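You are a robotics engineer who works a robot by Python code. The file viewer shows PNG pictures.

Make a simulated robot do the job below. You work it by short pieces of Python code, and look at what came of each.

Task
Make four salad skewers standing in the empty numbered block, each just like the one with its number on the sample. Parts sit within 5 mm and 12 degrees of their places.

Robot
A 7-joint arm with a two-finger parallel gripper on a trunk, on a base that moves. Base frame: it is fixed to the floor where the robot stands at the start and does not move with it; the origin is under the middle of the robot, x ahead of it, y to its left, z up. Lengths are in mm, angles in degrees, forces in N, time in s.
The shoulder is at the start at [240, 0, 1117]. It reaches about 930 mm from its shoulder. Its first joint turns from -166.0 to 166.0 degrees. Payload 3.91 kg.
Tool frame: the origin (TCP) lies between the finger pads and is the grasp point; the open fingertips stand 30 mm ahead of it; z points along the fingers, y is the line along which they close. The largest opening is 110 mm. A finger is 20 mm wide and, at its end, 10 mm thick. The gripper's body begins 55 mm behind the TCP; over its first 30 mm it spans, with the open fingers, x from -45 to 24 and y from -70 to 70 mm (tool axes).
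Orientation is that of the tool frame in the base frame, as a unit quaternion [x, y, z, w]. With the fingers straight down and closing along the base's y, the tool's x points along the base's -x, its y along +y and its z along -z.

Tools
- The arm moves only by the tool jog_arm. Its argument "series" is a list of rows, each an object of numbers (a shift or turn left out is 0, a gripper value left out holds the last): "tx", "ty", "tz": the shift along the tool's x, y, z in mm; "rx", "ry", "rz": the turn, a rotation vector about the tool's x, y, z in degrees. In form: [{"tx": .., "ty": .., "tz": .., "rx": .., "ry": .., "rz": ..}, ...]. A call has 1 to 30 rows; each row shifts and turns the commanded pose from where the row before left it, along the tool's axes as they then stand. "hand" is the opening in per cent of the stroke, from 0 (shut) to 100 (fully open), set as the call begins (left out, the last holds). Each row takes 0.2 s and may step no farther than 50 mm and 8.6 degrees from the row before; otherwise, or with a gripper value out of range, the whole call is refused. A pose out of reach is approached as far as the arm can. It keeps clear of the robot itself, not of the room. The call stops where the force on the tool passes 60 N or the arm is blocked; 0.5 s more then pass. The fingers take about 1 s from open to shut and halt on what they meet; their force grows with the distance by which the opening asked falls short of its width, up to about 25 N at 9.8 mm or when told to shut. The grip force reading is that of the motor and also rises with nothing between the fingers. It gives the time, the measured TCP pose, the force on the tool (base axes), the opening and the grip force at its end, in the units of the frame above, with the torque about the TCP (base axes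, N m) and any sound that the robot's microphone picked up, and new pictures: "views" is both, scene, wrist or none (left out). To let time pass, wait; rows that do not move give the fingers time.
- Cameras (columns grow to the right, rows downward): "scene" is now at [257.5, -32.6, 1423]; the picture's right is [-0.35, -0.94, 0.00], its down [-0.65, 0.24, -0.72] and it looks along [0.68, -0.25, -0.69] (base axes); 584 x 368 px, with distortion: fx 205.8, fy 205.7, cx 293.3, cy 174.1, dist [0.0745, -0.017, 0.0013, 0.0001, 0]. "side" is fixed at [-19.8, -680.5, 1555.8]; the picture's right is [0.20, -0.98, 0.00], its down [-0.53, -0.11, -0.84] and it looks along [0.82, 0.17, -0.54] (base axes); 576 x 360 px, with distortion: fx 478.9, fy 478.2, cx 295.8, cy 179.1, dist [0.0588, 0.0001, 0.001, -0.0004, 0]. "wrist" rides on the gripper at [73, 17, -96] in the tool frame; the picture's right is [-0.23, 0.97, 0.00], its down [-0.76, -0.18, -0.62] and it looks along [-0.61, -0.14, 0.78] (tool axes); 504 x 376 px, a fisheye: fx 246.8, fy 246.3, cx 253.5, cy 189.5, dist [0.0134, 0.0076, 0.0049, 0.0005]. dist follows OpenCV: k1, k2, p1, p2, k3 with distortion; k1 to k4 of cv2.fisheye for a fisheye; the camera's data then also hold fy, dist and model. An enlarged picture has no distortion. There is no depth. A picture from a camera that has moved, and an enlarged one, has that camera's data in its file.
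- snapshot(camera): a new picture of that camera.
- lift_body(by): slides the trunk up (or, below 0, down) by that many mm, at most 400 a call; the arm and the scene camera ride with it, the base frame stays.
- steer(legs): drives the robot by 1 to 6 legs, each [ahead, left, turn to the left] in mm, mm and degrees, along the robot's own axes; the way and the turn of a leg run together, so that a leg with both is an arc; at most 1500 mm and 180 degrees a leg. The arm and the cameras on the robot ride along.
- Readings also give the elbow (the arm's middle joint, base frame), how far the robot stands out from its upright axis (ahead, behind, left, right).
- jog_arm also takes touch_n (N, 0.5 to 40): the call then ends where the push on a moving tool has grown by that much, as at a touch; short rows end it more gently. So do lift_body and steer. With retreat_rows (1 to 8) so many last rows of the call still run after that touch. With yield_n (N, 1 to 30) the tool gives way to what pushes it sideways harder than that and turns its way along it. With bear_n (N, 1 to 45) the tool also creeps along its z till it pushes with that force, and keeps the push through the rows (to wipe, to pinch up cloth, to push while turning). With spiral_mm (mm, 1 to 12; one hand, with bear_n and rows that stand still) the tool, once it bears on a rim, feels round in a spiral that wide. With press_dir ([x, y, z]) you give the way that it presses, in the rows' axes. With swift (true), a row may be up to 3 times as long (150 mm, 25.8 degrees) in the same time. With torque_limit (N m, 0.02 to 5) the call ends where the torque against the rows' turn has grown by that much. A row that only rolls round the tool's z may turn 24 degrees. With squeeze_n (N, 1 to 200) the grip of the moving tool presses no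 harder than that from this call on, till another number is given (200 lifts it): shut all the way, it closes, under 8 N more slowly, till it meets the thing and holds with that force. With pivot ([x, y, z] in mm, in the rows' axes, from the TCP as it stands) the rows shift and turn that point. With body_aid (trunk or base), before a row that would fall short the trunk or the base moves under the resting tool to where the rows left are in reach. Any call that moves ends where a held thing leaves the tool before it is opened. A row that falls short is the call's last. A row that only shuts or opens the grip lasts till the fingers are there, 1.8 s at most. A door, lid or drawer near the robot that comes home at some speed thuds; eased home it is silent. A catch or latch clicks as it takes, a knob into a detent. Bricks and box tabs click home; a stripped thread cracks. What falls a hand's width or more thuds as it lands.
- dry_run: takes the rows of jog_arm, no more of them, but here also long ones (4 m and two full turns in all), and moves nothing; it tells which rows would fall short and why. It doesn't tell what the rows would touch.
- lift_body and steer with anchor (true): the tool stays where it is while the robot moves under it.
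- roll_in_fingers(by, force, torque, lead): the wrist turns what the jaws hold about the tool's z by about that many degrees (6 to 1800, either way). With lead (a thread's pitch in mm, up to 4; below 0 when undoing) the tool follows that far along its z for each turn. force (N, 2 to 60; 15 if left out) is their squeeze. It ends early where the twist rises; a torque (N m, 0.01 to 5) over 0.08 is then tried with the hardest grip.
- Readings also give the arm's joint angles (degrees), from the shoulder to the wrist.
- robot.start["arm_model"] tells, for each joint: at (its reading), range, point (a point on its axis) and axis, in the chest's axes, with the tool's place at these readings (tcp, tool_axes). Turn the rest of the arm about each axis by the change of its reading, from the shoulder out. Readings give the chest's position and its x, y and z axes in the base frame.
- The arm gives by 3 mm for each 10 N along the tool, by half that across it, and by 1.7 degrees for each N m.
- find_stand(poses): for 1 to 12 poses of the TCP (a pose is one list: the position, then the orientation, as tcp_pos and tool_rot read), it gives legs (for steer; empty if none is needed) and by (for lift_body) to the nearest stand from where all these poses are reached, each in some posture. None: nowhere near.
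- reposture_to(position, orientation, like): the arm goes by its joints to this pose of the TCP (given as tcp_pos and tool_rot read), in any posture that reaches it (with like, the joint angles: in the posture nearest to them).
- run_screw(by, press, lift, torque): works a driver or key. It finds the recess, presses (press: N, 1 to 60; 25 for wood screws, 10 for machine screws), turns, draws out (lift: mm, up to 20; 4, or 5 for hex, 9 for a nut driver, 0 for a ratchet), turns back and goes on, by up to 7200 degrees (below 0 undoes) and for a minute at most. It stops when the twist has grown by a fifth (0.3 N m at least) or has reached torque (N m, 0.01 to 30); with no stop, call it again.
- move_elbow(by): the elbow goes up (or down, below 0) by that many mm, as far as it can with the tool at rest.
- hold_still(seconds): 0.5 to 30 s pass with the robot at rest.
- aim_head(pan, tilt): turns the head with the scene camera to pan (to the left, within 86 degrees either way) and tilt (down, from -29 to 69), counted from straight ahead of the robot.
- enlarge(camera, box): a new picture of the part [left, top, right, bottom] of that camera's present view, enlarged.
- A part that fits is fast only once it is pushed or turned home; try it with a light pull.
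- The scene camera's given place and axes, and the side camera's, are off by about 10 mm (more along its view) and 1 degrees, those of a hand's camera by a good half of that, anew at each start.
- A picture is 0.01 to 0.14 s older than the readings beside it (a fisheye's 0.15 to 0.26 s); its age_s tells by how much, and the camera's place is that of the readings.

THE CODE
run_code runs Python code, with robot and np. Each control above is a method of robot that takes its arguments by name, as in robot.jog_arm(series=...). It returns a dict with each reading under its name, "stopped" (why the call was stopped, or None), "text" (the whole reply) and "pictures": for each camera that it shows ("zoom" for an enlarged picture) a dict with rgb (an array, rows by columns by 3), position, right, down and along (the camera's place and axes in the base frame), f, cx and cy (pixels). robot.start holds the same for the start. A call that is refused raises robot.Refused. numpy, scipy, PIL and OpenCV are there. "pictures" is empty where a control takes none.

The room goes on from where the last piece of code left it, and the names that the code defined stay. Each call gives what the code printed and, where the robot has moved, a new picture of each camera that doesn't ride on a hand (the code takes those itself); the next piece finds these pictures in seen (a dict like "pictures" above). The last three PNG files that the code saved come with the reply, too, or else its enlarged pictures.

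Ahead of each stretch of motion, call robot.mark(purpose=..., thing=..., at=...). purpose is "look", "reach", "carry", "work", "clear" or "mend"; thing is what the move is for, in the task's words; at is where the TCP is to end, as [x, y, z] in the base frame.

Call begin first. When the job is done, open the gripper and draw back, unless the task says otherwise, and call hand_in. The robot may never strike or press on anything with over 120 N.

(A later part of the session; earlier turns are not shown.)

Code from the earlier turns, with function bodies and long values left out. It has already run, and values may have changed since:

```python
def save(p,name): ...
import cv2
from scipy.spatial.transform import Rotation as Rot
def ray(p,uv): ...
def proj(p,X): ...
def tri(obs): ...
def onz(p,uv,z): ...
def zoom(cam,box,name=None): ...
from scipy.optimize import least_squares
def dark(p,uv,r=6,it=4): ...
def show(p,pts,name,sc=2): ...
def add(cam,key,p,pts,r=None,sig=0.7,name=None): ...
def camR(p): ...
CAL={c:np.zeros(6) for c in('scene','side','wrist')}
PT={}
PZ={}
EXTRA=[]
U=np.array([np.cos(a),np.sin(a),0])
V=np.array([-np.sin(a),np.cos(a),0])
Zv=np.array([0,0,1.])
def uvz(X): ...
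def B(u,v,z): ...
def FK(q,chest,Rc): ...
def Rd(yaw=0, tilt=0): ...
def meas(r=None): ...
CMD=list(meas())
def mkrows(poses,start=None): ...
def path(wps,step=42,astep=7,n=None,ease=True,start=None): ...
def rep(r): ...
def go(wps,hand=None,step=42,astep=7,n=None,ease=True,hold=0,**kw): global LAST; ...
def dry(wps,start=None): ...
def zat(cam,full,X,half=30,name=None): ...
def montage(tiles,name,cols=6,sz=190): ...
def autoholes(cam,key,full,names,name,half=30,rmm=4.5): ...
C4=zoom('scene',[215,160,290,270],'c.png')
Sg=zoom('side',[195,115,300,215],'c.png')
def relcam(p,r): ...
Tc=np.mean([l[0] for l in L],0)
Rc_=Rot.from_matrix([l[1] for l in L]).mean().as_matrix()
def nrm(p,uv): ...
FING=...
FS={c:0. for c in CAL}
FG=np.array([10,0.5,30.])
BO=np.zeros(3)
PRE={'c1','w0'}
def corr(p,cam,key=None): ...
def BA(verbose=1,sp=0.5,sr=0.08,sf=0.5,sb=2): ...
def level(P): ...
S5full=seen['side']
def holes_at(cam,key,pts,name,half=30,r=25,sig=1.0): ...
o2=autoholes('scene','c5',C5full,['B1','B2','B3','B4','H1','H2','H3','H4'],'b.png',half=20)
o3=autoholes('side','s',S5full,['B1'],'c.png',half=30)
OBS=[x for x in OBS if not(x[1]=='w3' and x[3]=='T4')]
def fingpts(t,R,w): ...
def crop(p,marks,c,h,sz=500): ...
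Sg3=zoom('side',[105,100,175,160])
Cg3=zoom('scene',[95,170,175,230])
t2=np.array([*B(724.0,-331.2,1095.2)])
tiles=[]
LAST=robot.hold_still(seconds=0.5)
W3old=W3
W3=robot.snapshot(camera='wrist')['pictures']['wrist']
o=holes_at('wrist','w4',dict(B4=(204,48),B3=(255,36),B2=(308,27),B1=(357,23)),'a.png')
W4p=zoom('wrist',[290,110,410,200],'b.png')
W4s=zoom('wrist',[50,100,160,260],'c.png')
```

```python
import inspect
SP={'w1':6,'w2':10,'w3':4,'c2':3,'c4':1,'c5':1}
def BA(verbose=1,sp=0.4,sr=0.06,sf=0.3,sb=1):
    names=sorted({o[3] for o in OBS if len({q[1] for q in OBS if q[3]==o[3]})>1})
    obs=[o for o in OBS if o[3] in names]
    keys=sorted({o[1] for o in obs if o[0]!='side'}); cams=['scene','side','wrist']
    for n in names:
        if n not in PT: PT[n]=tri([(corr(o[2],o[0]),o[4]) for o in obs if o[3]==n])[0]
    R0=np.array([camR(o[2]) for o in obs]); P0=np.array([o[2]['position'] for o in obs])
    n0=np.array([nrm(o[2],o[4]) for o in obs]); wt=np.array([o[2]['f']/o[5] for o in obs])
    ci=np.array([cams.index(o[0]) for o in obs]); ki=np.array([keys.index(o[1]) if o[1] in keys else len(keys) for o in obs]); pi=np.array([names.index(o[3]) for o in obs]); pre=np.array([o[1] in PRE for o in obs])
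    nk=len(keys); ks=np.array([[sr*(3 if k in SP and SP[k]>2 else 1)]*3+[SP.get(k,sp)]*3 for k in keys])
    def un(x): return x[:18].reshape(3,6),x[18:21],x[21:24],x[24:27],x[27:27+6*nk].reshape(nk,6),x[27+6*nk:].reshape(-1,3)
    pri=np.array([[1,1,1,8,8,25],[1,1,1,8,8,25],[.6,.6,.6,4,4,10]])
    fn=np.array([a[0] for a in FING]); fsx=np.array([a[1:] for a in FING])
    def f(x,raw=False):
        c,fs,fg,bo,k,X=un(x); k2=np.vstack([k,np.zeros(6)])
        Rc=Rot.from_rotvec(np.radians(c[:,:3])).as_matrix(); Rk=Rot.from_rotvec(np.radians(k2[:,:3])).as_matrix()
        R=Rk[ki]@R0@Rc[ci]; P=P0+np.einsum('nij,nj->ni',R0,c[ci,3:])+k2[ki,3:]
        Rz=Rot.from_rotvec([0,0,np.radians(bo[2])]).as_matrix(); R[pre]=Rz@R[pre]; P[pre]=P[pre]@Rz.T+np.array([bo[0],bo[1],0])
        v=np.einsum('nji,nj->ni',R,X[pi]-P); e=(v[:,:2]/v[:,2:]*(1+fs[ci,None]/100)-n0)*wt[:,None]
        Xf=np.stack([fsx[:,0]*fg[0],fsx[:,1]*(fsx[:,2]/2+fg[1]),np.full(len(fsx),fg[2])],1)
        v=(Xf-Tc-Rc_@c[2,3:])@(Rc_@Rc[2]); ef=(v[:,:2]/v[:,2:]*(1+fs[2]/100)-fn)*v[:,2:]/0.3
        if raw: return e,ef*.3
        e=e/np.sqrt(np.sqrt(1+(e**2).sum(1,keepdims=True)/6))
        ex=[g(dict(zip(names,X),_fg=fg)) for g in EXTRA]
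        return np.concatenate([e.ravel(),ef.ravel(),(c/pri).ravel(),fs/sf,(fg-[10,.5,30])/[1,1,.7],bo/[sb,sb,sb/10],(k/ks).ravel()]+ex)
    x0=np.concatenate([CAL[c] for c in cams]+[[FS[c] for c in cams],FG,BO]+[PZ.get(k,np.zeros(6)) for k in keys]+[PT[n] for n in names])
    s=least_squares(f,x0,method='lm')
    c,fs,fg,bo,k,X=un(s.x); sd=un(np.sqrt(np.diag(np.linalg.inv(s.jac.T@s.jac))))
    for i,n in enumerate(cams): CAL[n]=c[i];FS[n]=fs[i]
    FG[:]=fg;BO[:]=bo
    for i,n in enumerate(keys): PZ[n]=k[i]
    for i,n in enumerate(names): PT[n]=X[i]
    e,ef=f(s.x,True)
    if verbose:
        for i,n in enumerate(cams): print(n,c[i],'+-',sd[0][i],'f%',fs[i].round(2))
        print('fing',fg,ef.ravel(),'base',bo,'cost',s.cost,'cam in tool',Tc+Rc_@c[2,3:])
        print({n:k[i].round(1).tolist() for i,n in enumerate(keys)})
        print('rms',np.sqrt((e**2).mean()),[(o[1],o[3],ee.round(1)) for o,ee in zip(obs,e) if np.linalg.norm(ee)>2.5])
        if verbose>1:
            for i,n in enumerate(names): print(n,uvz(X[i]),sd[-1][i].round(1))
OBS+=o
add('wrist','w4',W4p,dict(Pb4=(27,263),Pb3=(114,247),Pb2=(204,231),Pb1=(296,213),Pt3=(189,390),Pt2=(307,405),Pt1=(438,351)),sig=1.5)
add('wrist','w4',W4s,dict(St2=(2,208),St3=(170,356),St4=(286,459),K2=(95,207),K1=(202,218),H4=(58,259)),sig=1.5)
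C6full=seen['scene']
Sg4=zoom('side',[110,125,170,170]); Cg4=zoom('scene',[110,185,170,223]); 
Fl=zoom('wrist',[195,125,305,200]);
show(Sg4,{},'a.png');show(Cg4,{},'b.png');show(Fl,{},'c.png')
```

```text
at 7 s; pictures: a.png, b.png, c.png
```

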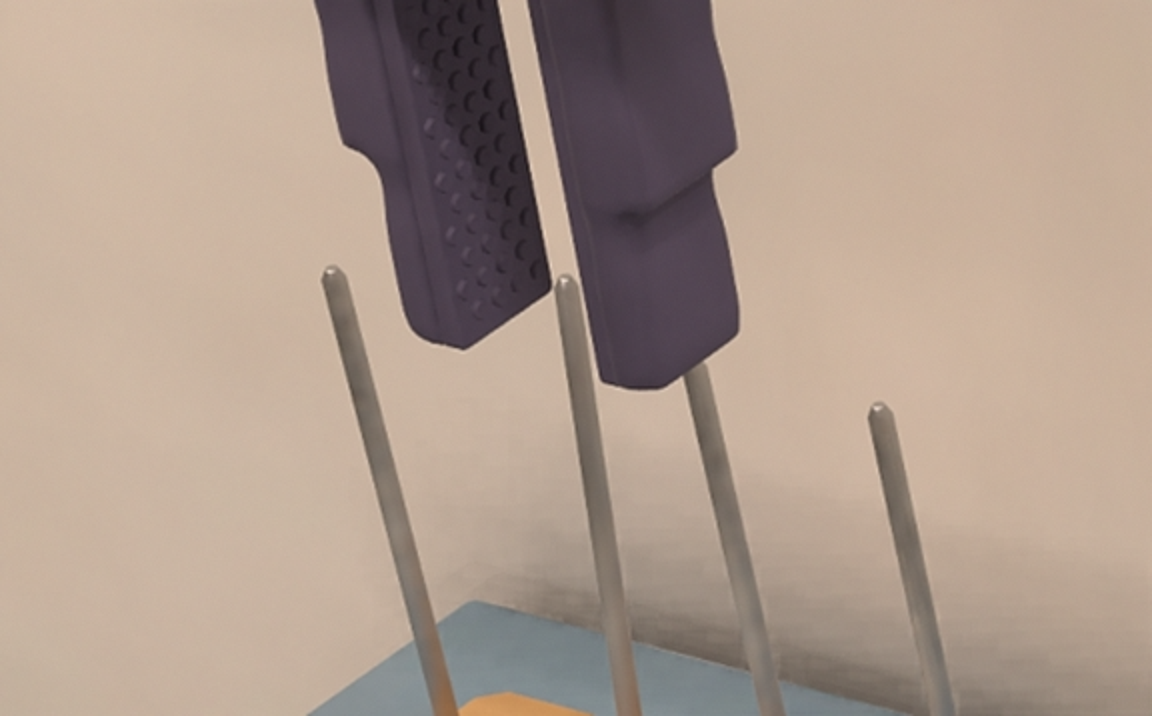

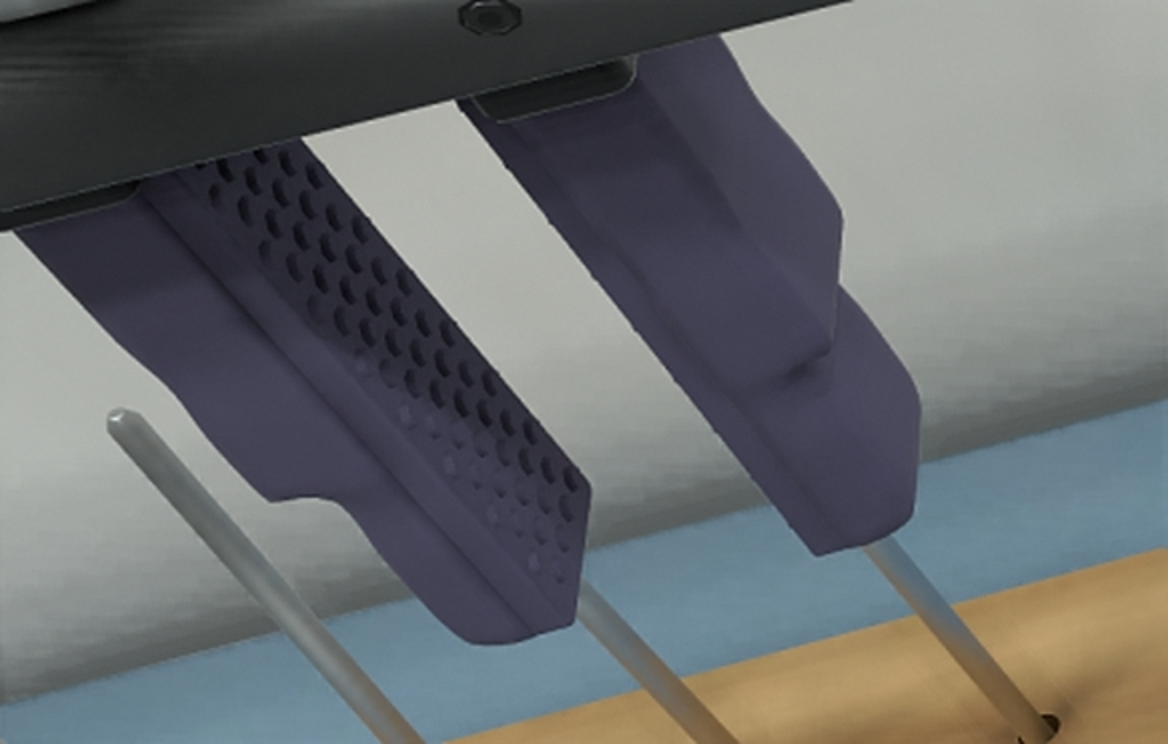

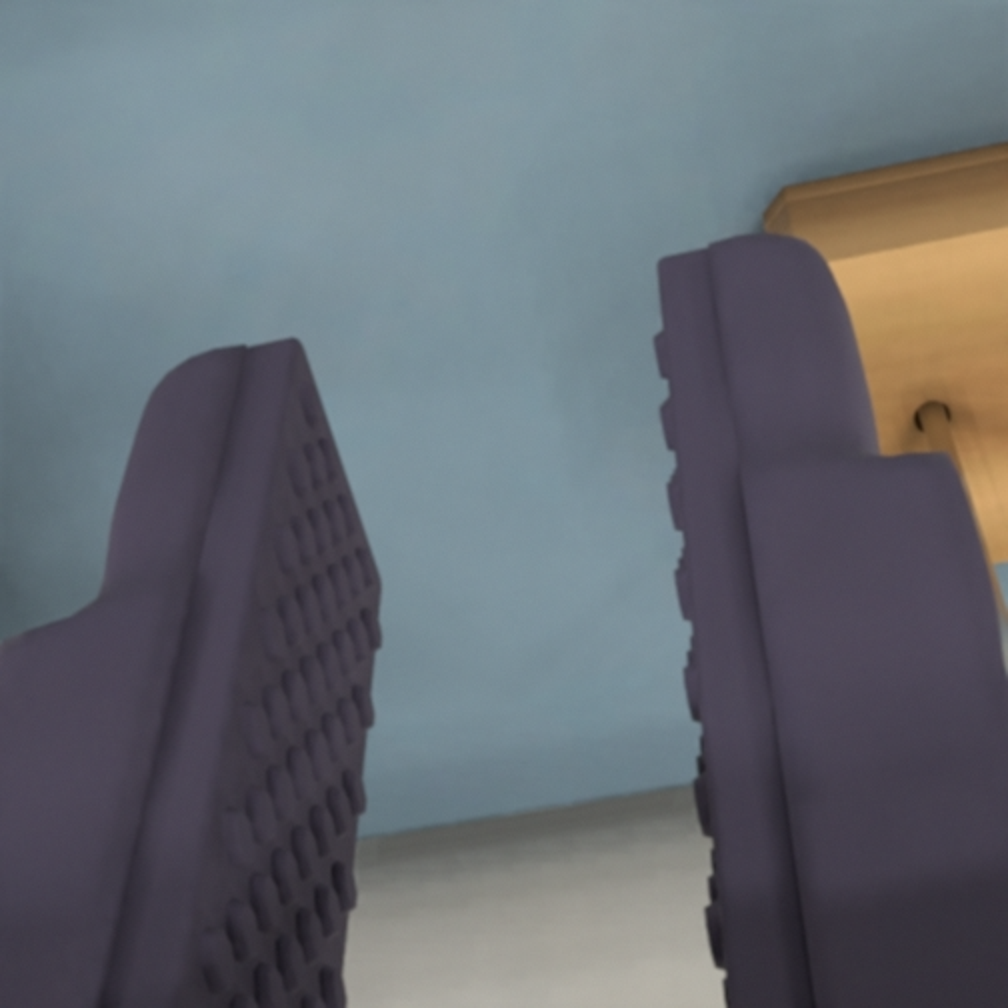

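```python
h=lambda x,y:((x+.5)/2-.5,(y+.5)/2-.5)
add('side','s',Sg4,dict(Fa=h(464,349),Fb=h(551,287),Fc=h(601,379),Pt1=h(331,270),Pt2=h(565,279),Pt4=h(878,407)),sig=1.0)
add('scene','c6',Cg4,dict(Fa=h(574,623),Fb=h(591,487),Fc=h(816,555),Pt1=h(117,415)),sig=1.0)
FING+=[(nrm(Fl,h(297,338)),1,-1,21.6),(nrm(Fl,h(381,585)),-1,-1,21.6),(nrm(Fl,h(658,260)),1,1,21.6)]
t4,R4=meas()
def fprior(P):
    fg=P['_fg']; return np.concatenate([(P[n]-(t4+R4@np.array([sx*fg[0],sy*(10.8+fg[1]),fg[2]])))/0.5 for n,sx,sy in[('Fa',1,1),('Fb',-1,1),('Fc',1,-1)]])
EXTRA[:]=[level,fprior]
OBS+=autoholes('scene','c6',C6full,['B1','B2','B3','B4','H1','H2','H3','H4'],'b.png',half=20)
BA(2)
```

```text
scene [-0.95  1.26  1.03  7.33  1.98 33.83] +- [0.12 0.13 0.1  1.23 1.3  1.85] f% -0.2
side [-0.04  0.17 -0.42 -3.5  -0.75  6.36] +- [0.1  0.13 0.1  2.51 1.97 3.92] f% 0.03
wrist [ 0.4  -0.04  0.16  2.18  1.6   3.53] +- [0.13 0.13 0.11 0.34 0.55 0.92] f% 0.06
fing [ 9.24  0.6  29.99] [-0.16  0.   -0.23 -0.61  0.03 -0.08  0.37 -0.21  0.07  1.12  0.19 -0.   -0.04 -0.5  -0.1   0.03] base [-0.5   0.61 -0.04] cost 274.6705480355819 cam in tool [ 67.92  17.64 -93.63]
{'c1': [-0.0, -0.0, -0.0, 0.1, 0.0, 0.1], 'c2': [0.0, -0.1, -0.0, -1.2, -0.4, -0.2], 'c4': [0.0, 0.0, 0.0, 0.1, -0.2, -0.3], 'c5': [-0.0, 0.0, -0.0, 0.1, 0.1, -0.2], 'c6': [0.0, 0.0, -0.0, -0.1, -0.0, -0.0], 'w0': [0.0, 0.1, -0.0, -0.2, 0.1, -0.2], 'w1': [-0.1, 0.1, -0.0, -1.6, 1.7, 3.0], 'w2': [-0.2, 0.0, 0.0, -7.1, -6.1, 3.4], 'w3': [-0.2, 0.1, -0.0, 0.5, -1.5, 1.6], 'w4': [-0.0, -0.1, 0.0, 0.6, -0.5, 0.2]}
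rms 9.694464958930634 [('c6', 'Pt1', array([-168.4,   79.7]))]
B1 [797.2 149.2 850.7] [0.6 0.6 1. ]
B2 [795.9  87.1 850.8] [0.6 0.5 1. ]
B3 [794.5  24.9 851. ] [0.6 0.4 1. ]
B4 [793.3 -37.2 850.9] [0.6 0.4 1. ]
Fa [ 839.7   20.5 1030.4] [0.4 0.3 0.8]
Fb [ 858.4   20.5 1030.6] [0.4 0.3 0.8]
Fc [ 839.8   -2.6 1030.5] [0.4 0.3 0.8]
H1 [ 764.2 -324.4  848.8] [1.  0.8 1.1]
H2 [ 781.8 -511.3  848.7] [1.4 1.1 1.2]
H3 [ 860.2 -416.5  848.7] [1.2 1.  1.1]
H4 [ 900.2 -427.   848.7] [1.3 1.  1.2]
K1 [ 896.6 -315.6  844.2] [1.1 0.8 1.1]
K2 [ 874.2 -374.1  844. ] [1.2 0.9 1.1]
K3 [ 835.9 -479.9  844. ] [1.3 1.1 1.2]
K4 [ 785.3 -455.2  844. ] [1.3 1.  1.2]
O1 [ 957.2 -298.8  850.7] [1.3 0.8 1.3]
O2 [ 951.7 -338.2  850.8] [1.3 0.9 1.3]
O3 [ 927.6 -368.5  850.7] [1.3 0.9 1.3]
O4 [ 892.9 -478.6  850.8] [1.5 1.2 1.3]
Pb1 [963.9 156.6 850.1] [1.  0.8 1.1]
Pb2 [963.4 120.8 850. ] [1.  0.7 1.1]
Pb3 [962.6  84.9 850.1] [0.9 0.7 1.1]
Pb4 [961.9  48.9 850. ] [0.9 0.6 1.1]
Pt1 [957.7 156.9 954.4] [1.5 0.9 1.4]
Pt2 [971.1 121.4 953.5] [1.3 0.7 1.3]
Pt3 [958.2  85.9 951.6] [1.7 0.6 1.8]
Pt4 [956.4  49.8 953.1] [1.  0.6 1.1]
St1 [ 755.8 -184.1 1011.4] [0.9 0.7 1. ]
St2 [ 817.5 -184.7 1011.4] [0.7 0.7 0.9]
St3 [ 879.7 -184.4 1011.3] [0.7 0.7 0.9]
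St4 [ 941.7 -183.9 1011.3] [1.  1.1 1. ]
T1 [ 774.8 -400.6  851.2] [1.2 0.9 1.1]
T2 [ 826.5 -299.1  851.2] [1.  0.7 1.1]
T3 [ 958.6 -403.7  851.1] [1.3 1.  1.2]
T4 [ 964.5 -482.3  851.1] [1.5 1.2 1.2]
at 7 s; pictures: b.png
```

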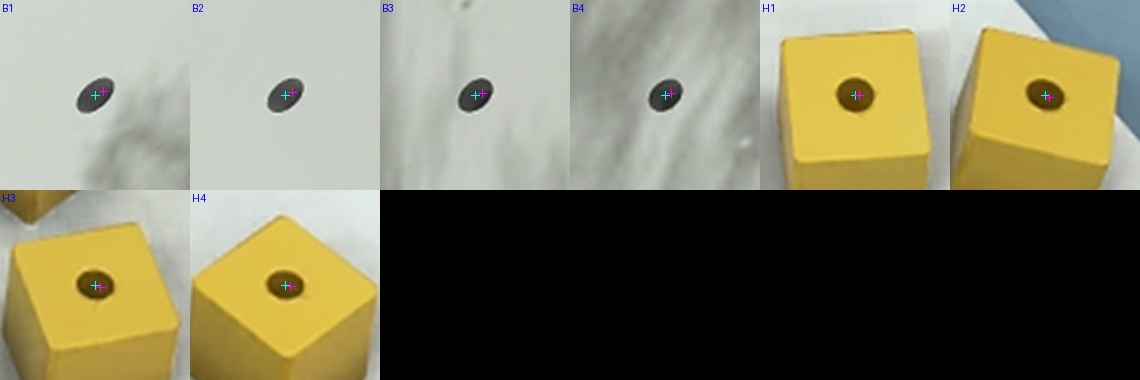

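```python
OBS=[(x[0],x[1],x[2],'Pt2',x[4],x[5]) if (x[1]=='c6' and x[3]=='Pt1') else x for x in OBS]
BA(1)
for n in ['B1','B2','B3','B4','Pb1','Pb2','Pb3','Pb4','Pt1','Pt2','Pt3','Pt4']: print(n,uvz(PT[n]))
SA=zoom('side',[170,170,250,260]); SB=zoom('side',[200,145,270,215]); WA=zoom('wrist',[0,40,110,165])
show(SA,{},'a.png'); show(SB,{},'b.png'); show(WA,{},'c.png')
```

```text
scene [-1.    1.31  1.01  6.64  1.29 33.41] +- [0.12 0.13 0.1  1.19 1.26 1.83] f% -0.09
side [-0.05  0.16 -0.42 -3.32 -0.87  6.78] +- [0.1  0.13 0.1  2.5  1.97 3.91] f% 0.02
wrist [ 0.38 -0.03  0.15  2.16  1.55  3.51] +- [0.13 0.13 0.11 0.34 0.55 0.92] f% 0.02
fing [ 9.24  0.61 29.99] [-0.15 -0.   -0.22 -0.61  0.04 -0.07  0.36 -0.19  0.06  1.14  0.19 -0.   -0.04 -0.5  -0.09  0.03] base [-0.54  0.63 -0.04] cost 44.67936068827578 cam in tool [ 67.98  17.63 -93.62]
{'c1': [-0.0, -0.0, -0.0, 0.1, 0.0, 0.1], 'c2': [0.0, -0.1, 0.0, -1.7, -0.6, -0.3], 'c4': [0.0, 0.0, 0.0, 0.0, -0.2, -0.3], 'c5': [-0.0, 0.0, 0.0, -0.0, 0.1, -0.2], 'c6': [0.0, 0.0, -0.0, -0.0, 0.0, -0.0], 'w0': [0.0, 0.1, 0.0, -0.2, 0.1, -0.2], 'w1': [-0.0, 0.1, -0.0, -1.4, 1.7, 2.9], 'w2': [-0.2, 0.0, 0.0, -6.8, -6.1, 3.4], 'w3': [-0.2, 0.0, 0.0, 0.3, -1.4, 1.5], 'w4': [-0.0, -0.1, 0.0, 0.5, -0.5, 0.2]}
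rms 0.3383193718292972 []
B1 [797.1 149.1 850.9]
B2 [795.8  87.  850.9]
B3 [794.4  24.8 851.1]
B4 [793.3 -37.2 851. ]
Pb1 [963.9 156.7 850. ]
Pb2 [963.4 120.8 850. ]
Pb3 [962.6  84.9 850. ]
Pb4 [961.9  48.9 850. ]
Pt1 [958.2 157.8 953.8]
Pt2 [971.3 121.5 953.4]
Pt3 [958.2  85.9 951.5]
Pt4 [956.4  49.8 953.1]
at 7 s; pictures: a.png, b.png, c.png
```

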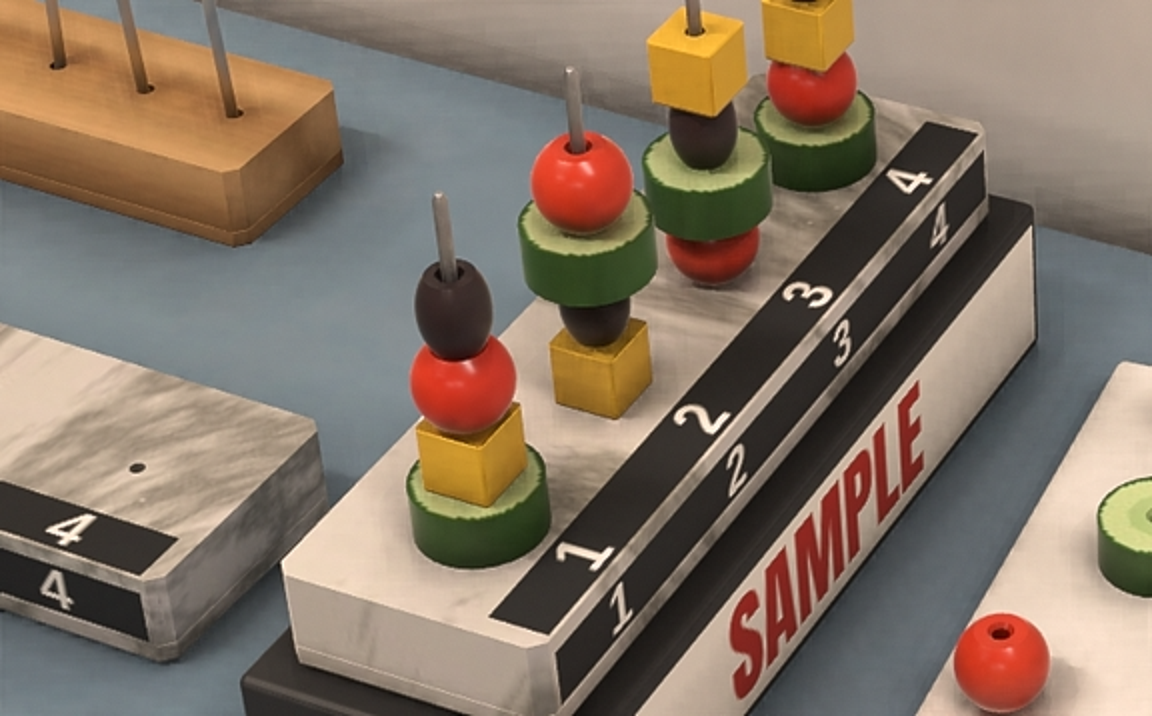

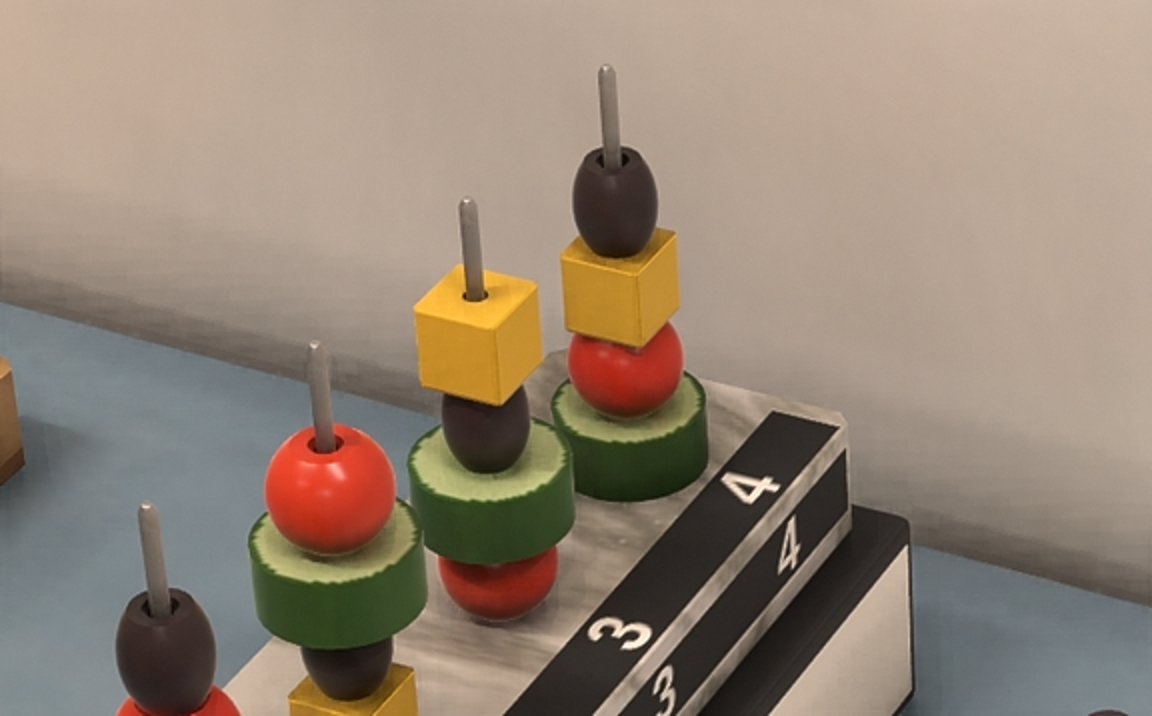

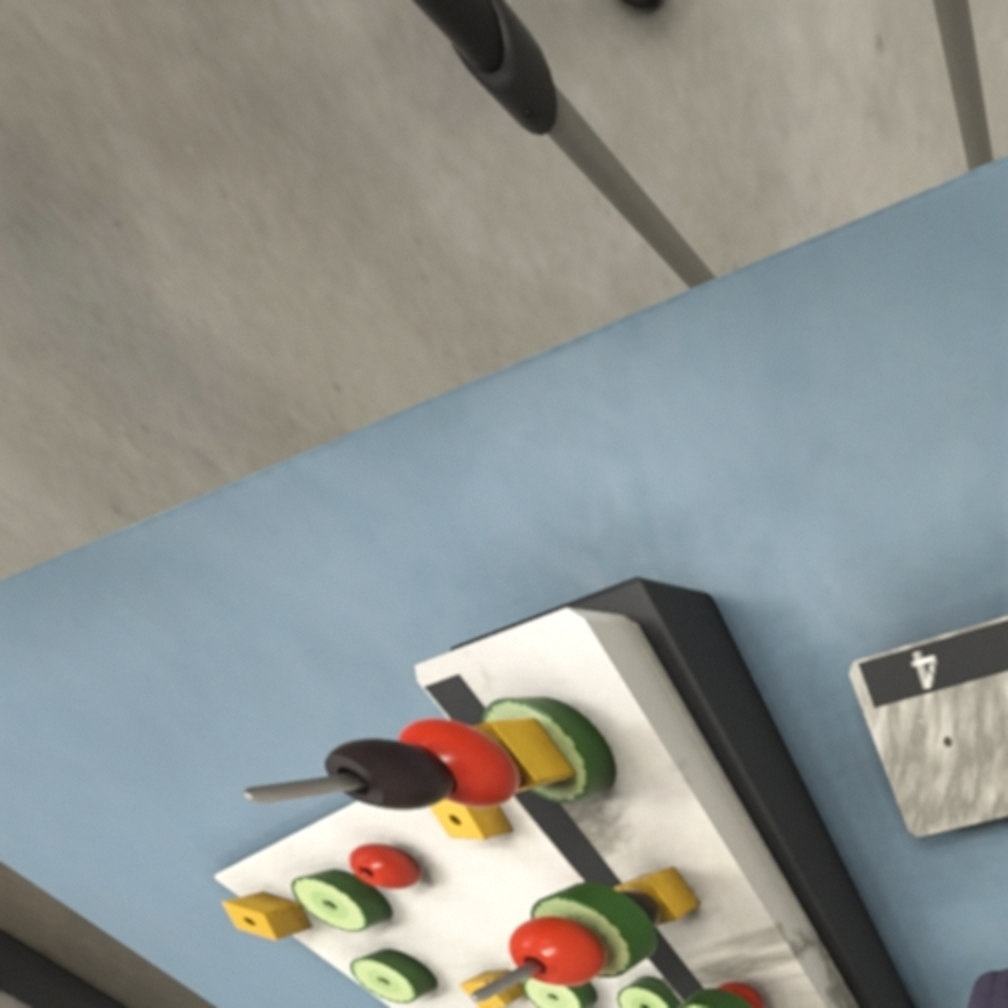

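```python
sa=corr(SA,'side'); sb=corr(SB,'side'); wa=corr(WA,'wrist','w4')
def zline(p,uv,X):
    d=ray(p,uv); o=p['position']; t=((X[:2]-o[:2])@d[:2])/(d[:2]@d[:2]); return o+t*d
print('top of 3',uvz(zline(sb,h(476,296),PT['St3'])),'2',uvz(zline(sb,h(326,445),PT['St2'])),'1',uvz(zline(sb,h(161,606),PT['St1'])),'4',uvz(zline(sb,h(612,160),PT['St4'])))
X,e=tri([(sa,h(490,617)),(wa,h(459,675))]); print('label',uvz(X),e); X,e=tri([(sa,h(545,633)),(wa,h(426,685))]); print('label',uvz(X),e)
X,e=tri([(sa,h(140,575)),(wa,h(858,662))]); print('label blk',uvz(X),e);X,e=tri([(sa,h(178,540)),(wa,h(875,707))]); print('label blk',uvz(X),e)
def edges(p,pts,z):
    P=[uvz(onz(p,q,z)) for q in pts]
    return [(round(float(np.linalg.norm((b-a)[:2])),1),round(float((np.degrees(np.arctan2(*(b-a)[[1,0]]))+45)%90-45),1)) for a,b in zip(P[:-1],P[1:])]
print('ch3',edges(sb,[h(415,305),h(461,265),h(538,281),h(495,329),h(415,305)],981))
print('ch4',edges(sb,[h(561,255),h(637,274),h(677,231)],959))
print('ch2',edges(sa,[h(550,343),h(612,360),h(646,321)],921))
print('ch1',edges(sa,[h(416,436),h(483,455),h(521,405)],937))
print('table',uvz(zline(sa,h(160,661),onz(sa,h(150,580),851))),uvz(zline(sa,h(235,245),onz(sa,h(230,171),850))))
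tiles=[];CH={}
for n in['H1','H2','H3','H4']:
    p=zat('scene',C6full,PT[n],12); q=corr(p,'scene','c6'); CH[n]=q
    # top view at the cube's top
    g=np.arange(-20,20,0.125); X=PT[n]+(-g[:,None,None])*U+(-g[None,:,None])*V
    m=proj(q,X.reshape(-1,3)).reshape(len(g),len(g),2).astype(np.float32)
    tiles.append((n,{'rgb':cv2.remap(p['rgb'],m[...,0],m[...,1],cv2.INTER_CUBIC)},[],(160,160),160))
montage(tiles,'a.png',cols=4,sz=320)
```

```text
top of 3 [ 879.6 -184.5  987.7] 2 [ 817.5 -184.8  987.7] 1 [ 756.1 -184.6  987.8] 4 [ 941.7 -184.   987.7]
label [ 725.4 -205.8  906.4] [0.2, 0.2]
label [ 725.1 -221.9  906.5] [0.5, 0.5]
label blk [753.6 -67.3 851.6] [0.5, 0.5]
label blk [771.2 -67.4 850.8] [0.2, 0.2]
ch3 [(18.3, -2.8), (18.8, 2.7), (20.7, 2.8), (20.8, -4.1)]
ch4 [(19.9, -0.9), (20.1, 0.9)]
ch2 [(19.6, 0.0), (19.1, 1.8)]
ch1 [(20.0, 0.3), (21.7, 5.6)]
table [752.8 -69.8 821.5] [930.7  30.8 821.1]
at 7 s; pictures: a.png
```

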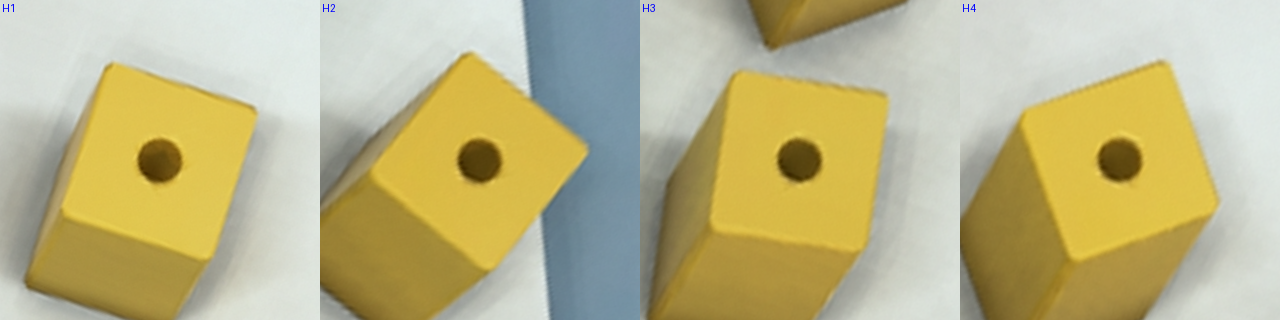

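```python
def Rax(up,yaw=0):
    z=-np.array(up)/np.linalg.norm(up); y=Rd(yaw)[:,1]; y=y-z*(y@z); y/=np.linalg.norm(y); return np.stack([np.cross(y,z),y,z],1)
def unit(v): return v/np.linalg.norm(v)
ax={i:unit(PT[f'Pt{i}']-PT[f'Pb{i}']) for i in(1,2,3,4)}
for i in(4,1):
    dry([(PT[f'Pt{i}']+45*ax[i],Rax(ax[i])),(PT[f'Pt{i}']-5*ax[i],Rax(ax[i])),(PT[f'B{i}']+Zv*140,Rd()),(PT[f'B{i}']+Zv*100,Rd())])
OFF=B(-0.8,-1.0,0.4)  # measured minus commanded
CMD[0]=CMD[0]+OFF; CMD[1]=CMD[1]@Rot.from_rotvec(np.radians([0.11,-0.01,0.04])).as_matrix()
robot.mark(purpose='reach',thing='pick for skewer 4',at=(PT['Pt4']-5*ax[4]).round().tolist())
go([(PT['Pt4']+48*ax[4],Rax(ax[4]))],hold=2)
def wsnap():
    global WF
    WF=robot.snapshot(camera='wrist')['pictures']['wrist']; return WF
save(wsnap(),'w.png')
WP=zoom('wrist',[200,40,360,200]); q=corr(WP,'wrist')
show(WP,{n:proj(q,PT[n]) for n in['Pb4','Pt4','Pb3','Pt3','Pb2','Pt2']},'a.png')
```

```text
every row is in reach
every row is in reach
t 8.3 uvz [ 955.    49.6 1000.3] meas-cmd [ 1.2 -0.6 -0.7] [ 0.24 -0.    0.02] F [-0.4, -0.2, -0.1] w 21.6 0.0 stop None q [-69.5, 97.9, 84.1, 97.3, 82.3, 91.8, 151.6]
   > mean force: [-0.09, -0.13, 0.17]
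   > joints allow a turn about the tool's z of: [20.0, -330.0]
at 8 s; pictures: scene, side, w.png, a.png
```

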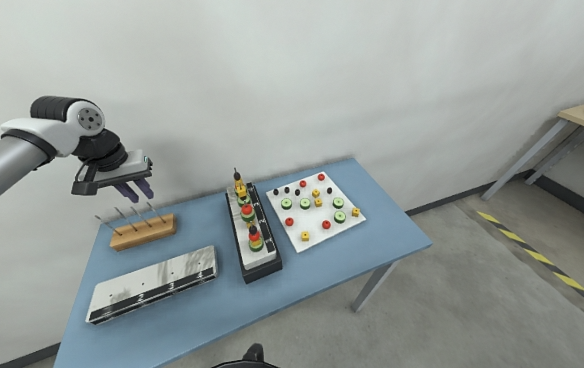

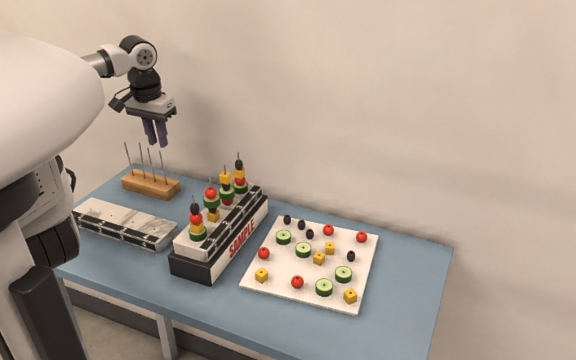

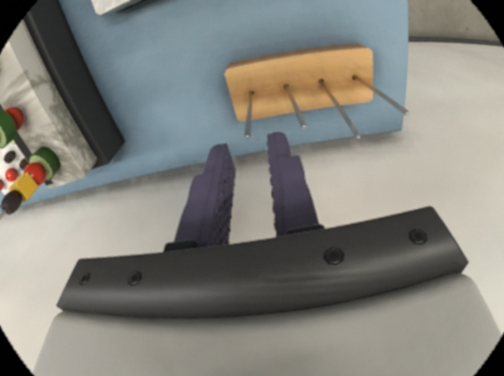

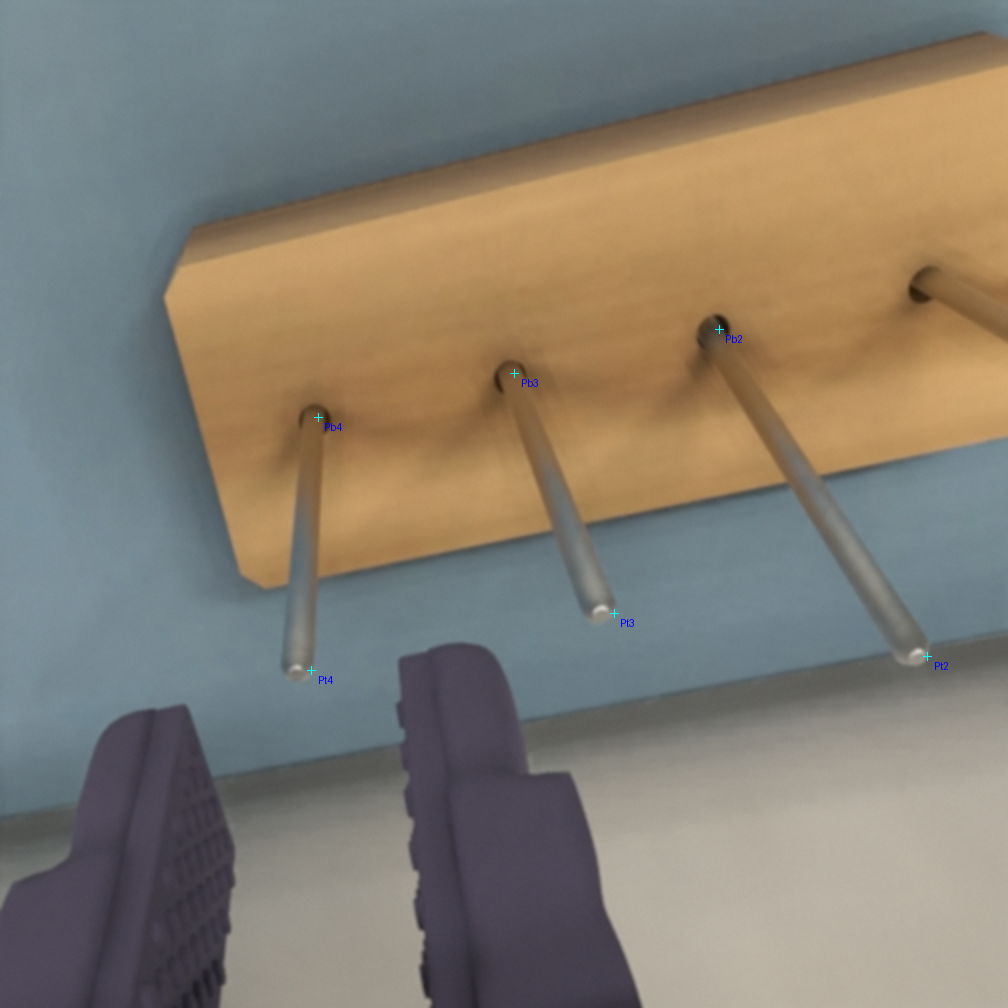

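```python
add('wrist','w5',WP,dict(Pt4=h(296,673),Pt3=h(600,614),Pt2=h(916,658),Pb4=h(314,420),Pb3=h(511,377),Pb2=h(714,332),Pb1=h(926,284)),sig=1.0)
BA(1,sr=0.1)
for n in ['B1','B2','B3','B4','Pb1','Pb2','Pb3','Pb4','Pt1','Pt2','Pt3','Pt4']: print(n,uvz(PT[n]))
ax={i:unit(PT[f'Pt{i}']-PT[f'Pb{i}']) for i in(1,2,3,4)}
t,R=meas(); q=corr(WP,'wrist')
print('tip in tool',R.T@(onz(q,h(296,673),PT['Pt4'][2])-t),'base',R.T@(onz(q,h(314,420),PT['Pb4'][2])-t))
```

```text
scene [-0.98  1.43  1.1   5.69  1.77 32.65] +- [0.12 0.12 0.11 1.16 1.28 1.83] f% -0.02
side [-0.02  0.29 -0.36 -5.87 -0.22  6.68] +- [0.1  0.13 0.1  2.45 1.97 4.12] f% -0.0
wrist [ 0.39 -0.09  0.29  2.26  1.6   3.36] +- [0.14 0.14 0.11 0.36 0.56 0.91] f% 0.03
fing [ 9.24  0.63 29.97] [-0.14  0.12 -0.18 -0.52 -0.   -0.11  0.3  -0.29  0.04  1.03  0.17  0.07 -0.03 -0.46 -0.1   0.05] base [-0.28  0.62 -0.02] cost 44.46876727790357 cam in tool [ 68.01  17.74 -93.76]
{'c1': [0.0, -0.0, -0.0, 0.1, 0.0, 0.1], 'c2': [0.1, -0.1, 0.0, -2.2, -0.9, -0.5], 'c4': [0.0, 0.0, 0.0, 0.0, -0.2, -0.3], 'c5': [-0.0, 0.0, -0.0, -0.0, 0.0, -0.2], 'c6': [-0.0, 0.0, -0.0, -0.0, 0.0, 0.0], 'w0': [0.1, 0.1, 0.0, -0.1, 0.1, -0.1], 'w1': [-0.1, 0.1, -0.0, -2.3, 2.8, 3.1], 'w2': [-0.2, 0.0, 0.0, -7.5, -5.6, 3.4], 'w3': [-0.2, 0.0, 0.0, 0.2, -1.7, 1.4], 'w4': [-0.1, -0.1, 0.1, 0.3, -0.7, 0.1], 'w5': [0.0, 0.0, 0.0, 0.0, 0.4, 0.0]}
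rms 0.348464752743344 []
B1 [797.5 148.8 851.1]
B2 [796.   86.7 851.2]
B3 [794.5  24.6 851.3]
B4 [793.2 -37.4 851.3]
Pb1 [964.3 156.1 850.1]
Pb2 [963.7 120.4 850.1]
Pb3 [962.9  84.6 850.1]
Pb4 [962.1  48.5 850.1]
Pt1 [958.3 157.1 954.1]
Pt2 [971.  120.5 954.1]
Pt3 [957.1  84.7 953. ]
Pt4 [955.7  48.5 954.1]
tip in tool [ 1.75 -1.   46.19] base [  0.93   0.48 150.37]
at 8 s; pictures: none, as the robot has not moved
```

```python
def sync(g=0.7):
    p,R=meas(); CMD[0]=CMD[0]+g*(p-CMD[0]); CMD[1]=CMD[1]@Rot.from_rotvec(g*Rot.from_matrix(CMD[1].T@R).as_rotvec()).as_matrix()
def grip(w,rows=1,**kw):
    global LAST
    LAST=robot.jog_arm(series=[{}]*rows,hand=float(w/110*100),**kw); rep(LAST); return LAST
sync()
go([(PT['Pt4']-5*ax[4],Rax(ax[4]))],hand=14,step=25)
grip(0)
G4=meas()
save(wsnap(),'w.png')
WP=zoom('wrist',[200,70,320,190]); show(WP,{},'a.png')
SP_=zoom('side',[125,120,195,200],'b.png')
```

```text
t 9.5 uvz [954.2  48.5 950.3] meas-cmd [-1.8 -0.   1.2] [-0.28 -0.03  0.04] F [-0.5, -0.6, -0.2] w 13.9 0.1 stop None q [-69.8, 94.7, 88.4, 99.5, 87.0, 88.0, 150.4]
   > joints allow a turn about the tool's z of: [20.0, -330.0]
t 10.3 uvz [954.2  48.4 950.3] meas-cmd [-1.8 -0.1  1.2] [-0.16 -0.04  0.04] F [0.1, 0.8, -0.6] w 3.1 25.0 stop None q [-69.8, 94.7, 88.4, 99.5, 87.0, 88.0, 150.4]
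   > mean force: [-0.09, 0.09, 0.18]
   > joints allow a turn about the tool's z of: [20.0, -330.0]
at 10 s; pictures: scene, side, w.png, a.png, b.png
```

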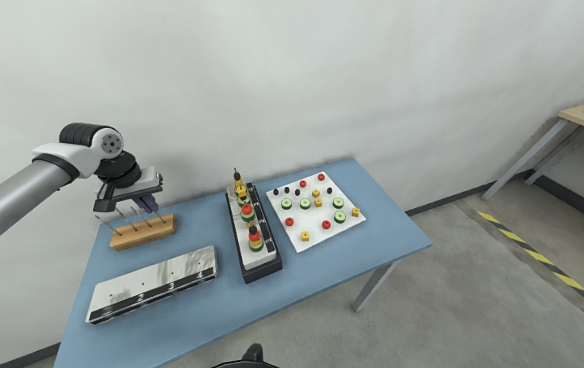

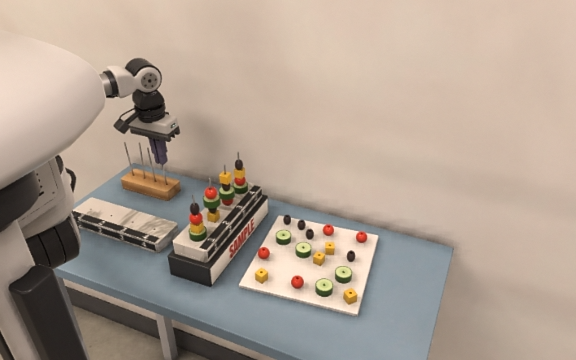

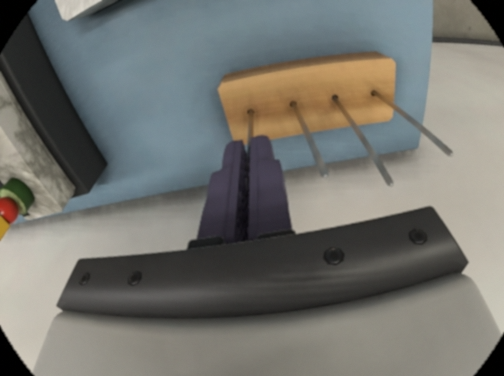

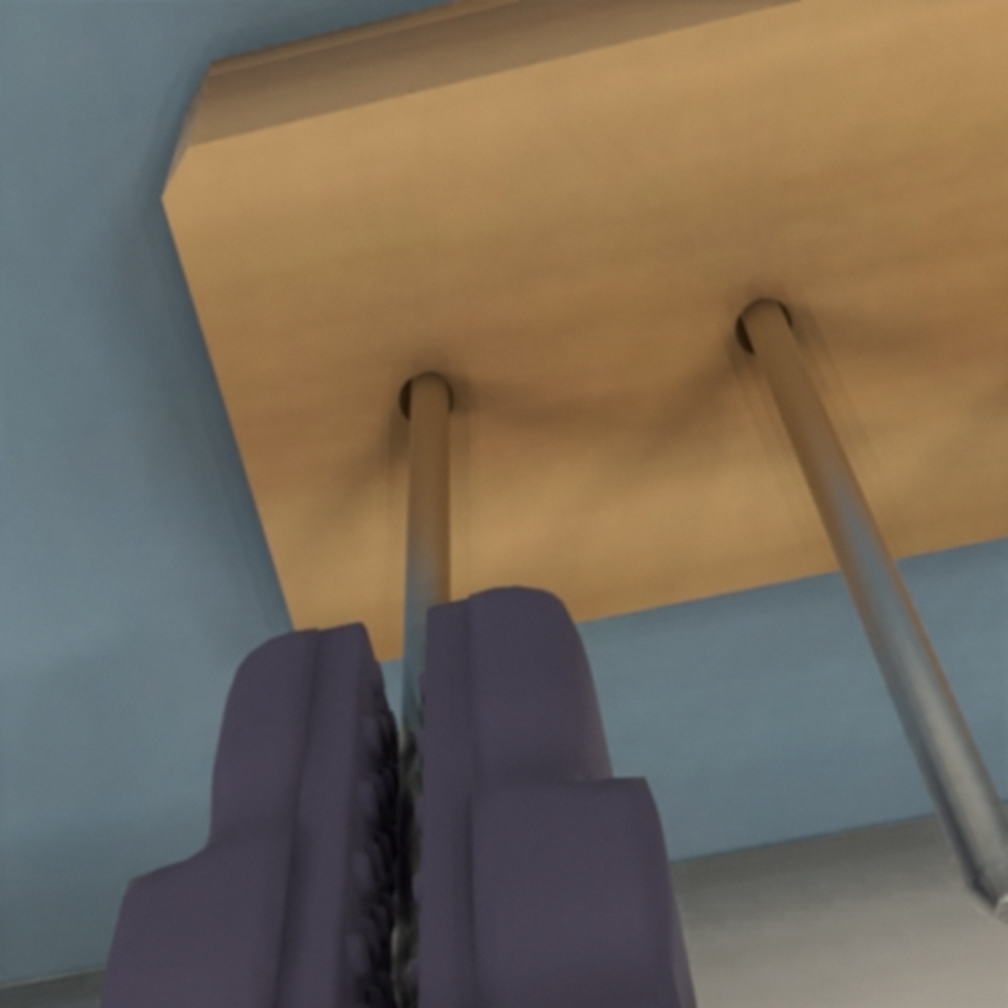

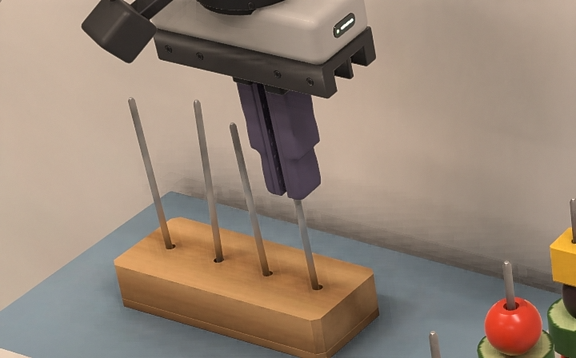

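```python
sync()
robot.mark(purpose='carry',thing='pick for skewer 4',at=(PT['B4']+Zv*101).round().tolist())
p0=CMD[0].copy(); Rp=CMD[1].copy()
def multi(segs,hand=None,hold=0,**kw):
    # several path pieces, each with its own pace, in one call
    global LAST
    st=list(CMD); rows=[]
    for wps,opt in segs:
        poses,rw=path(wps,start=st,**opt); rows+=rw; st=list(poses[-1])
    rows+=[{}]*hold
    if hand is not None: kw['hand']=float(np.clip(hand/110*100,0,100))
    r=robot.jog_arm(series=rows,**kw); LAST=r; CMD[:]=st; rep(r)
    if r['stopped']: CMD[:]=meas(r)
    return r
multi([([(p0+40*ax[4],Rp)],dict(n=3,ease=False)),([(p0+52*ax[4]-25*U-10*V,Rp),(PT['B4']+Zv*146+25*U+10*V,Rd()),(PT['B4']+Zv*136,Rd())],dict(step=36))],hold=2)
save(wsnap(),'w.png')
def look3(X,names=('a.png','b.png','c.png'),hs=(25,25,20)):
    global ZW,ZS,ZC
    ZW=zat('wrist',wsnap(),X,hs[0]); ZS=zat('side',S5full,X,hs[1]); ZC=zat('scene',robot.snapshot(camera='scene')['pictures']['scene'],X,hs[2])
    return corr(ZW,'wrist'),corr(ZS,'side'),corr(ZC,'scene')
qw,qs,qc=look3(PT['B4']+Zv*15,hs=(35,25,20))
t,R=meas()
for q,n in zip((qw,qs,qc),('a.png','b.png','c.png')): show(q,{'B':proj(q,PT['B4']),'125':proj(q,t+R@[1.5,0,125]),'100':proj(q,t+R@[1.5,0,100])},n)
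```

```text
t 12.8 uvz [792.7 -35.8 987.5] meas-cmd [-0.5  1.6  0.2] [-0.47 -0.07  0.15] F [0.1, 0.6, 0.2] w 2.7 25.3 stop None q [-82.5, 99.0, 80.4, 132.2, 77.2, 91.2, 129.7]
   > mean force: [0.17, 0.07, -0.67]
   > joints allow a turn about the tool's z of: [40.0, -120.0]
at 13 s; pictures: scene, side, a.png, b.png, c.png
```

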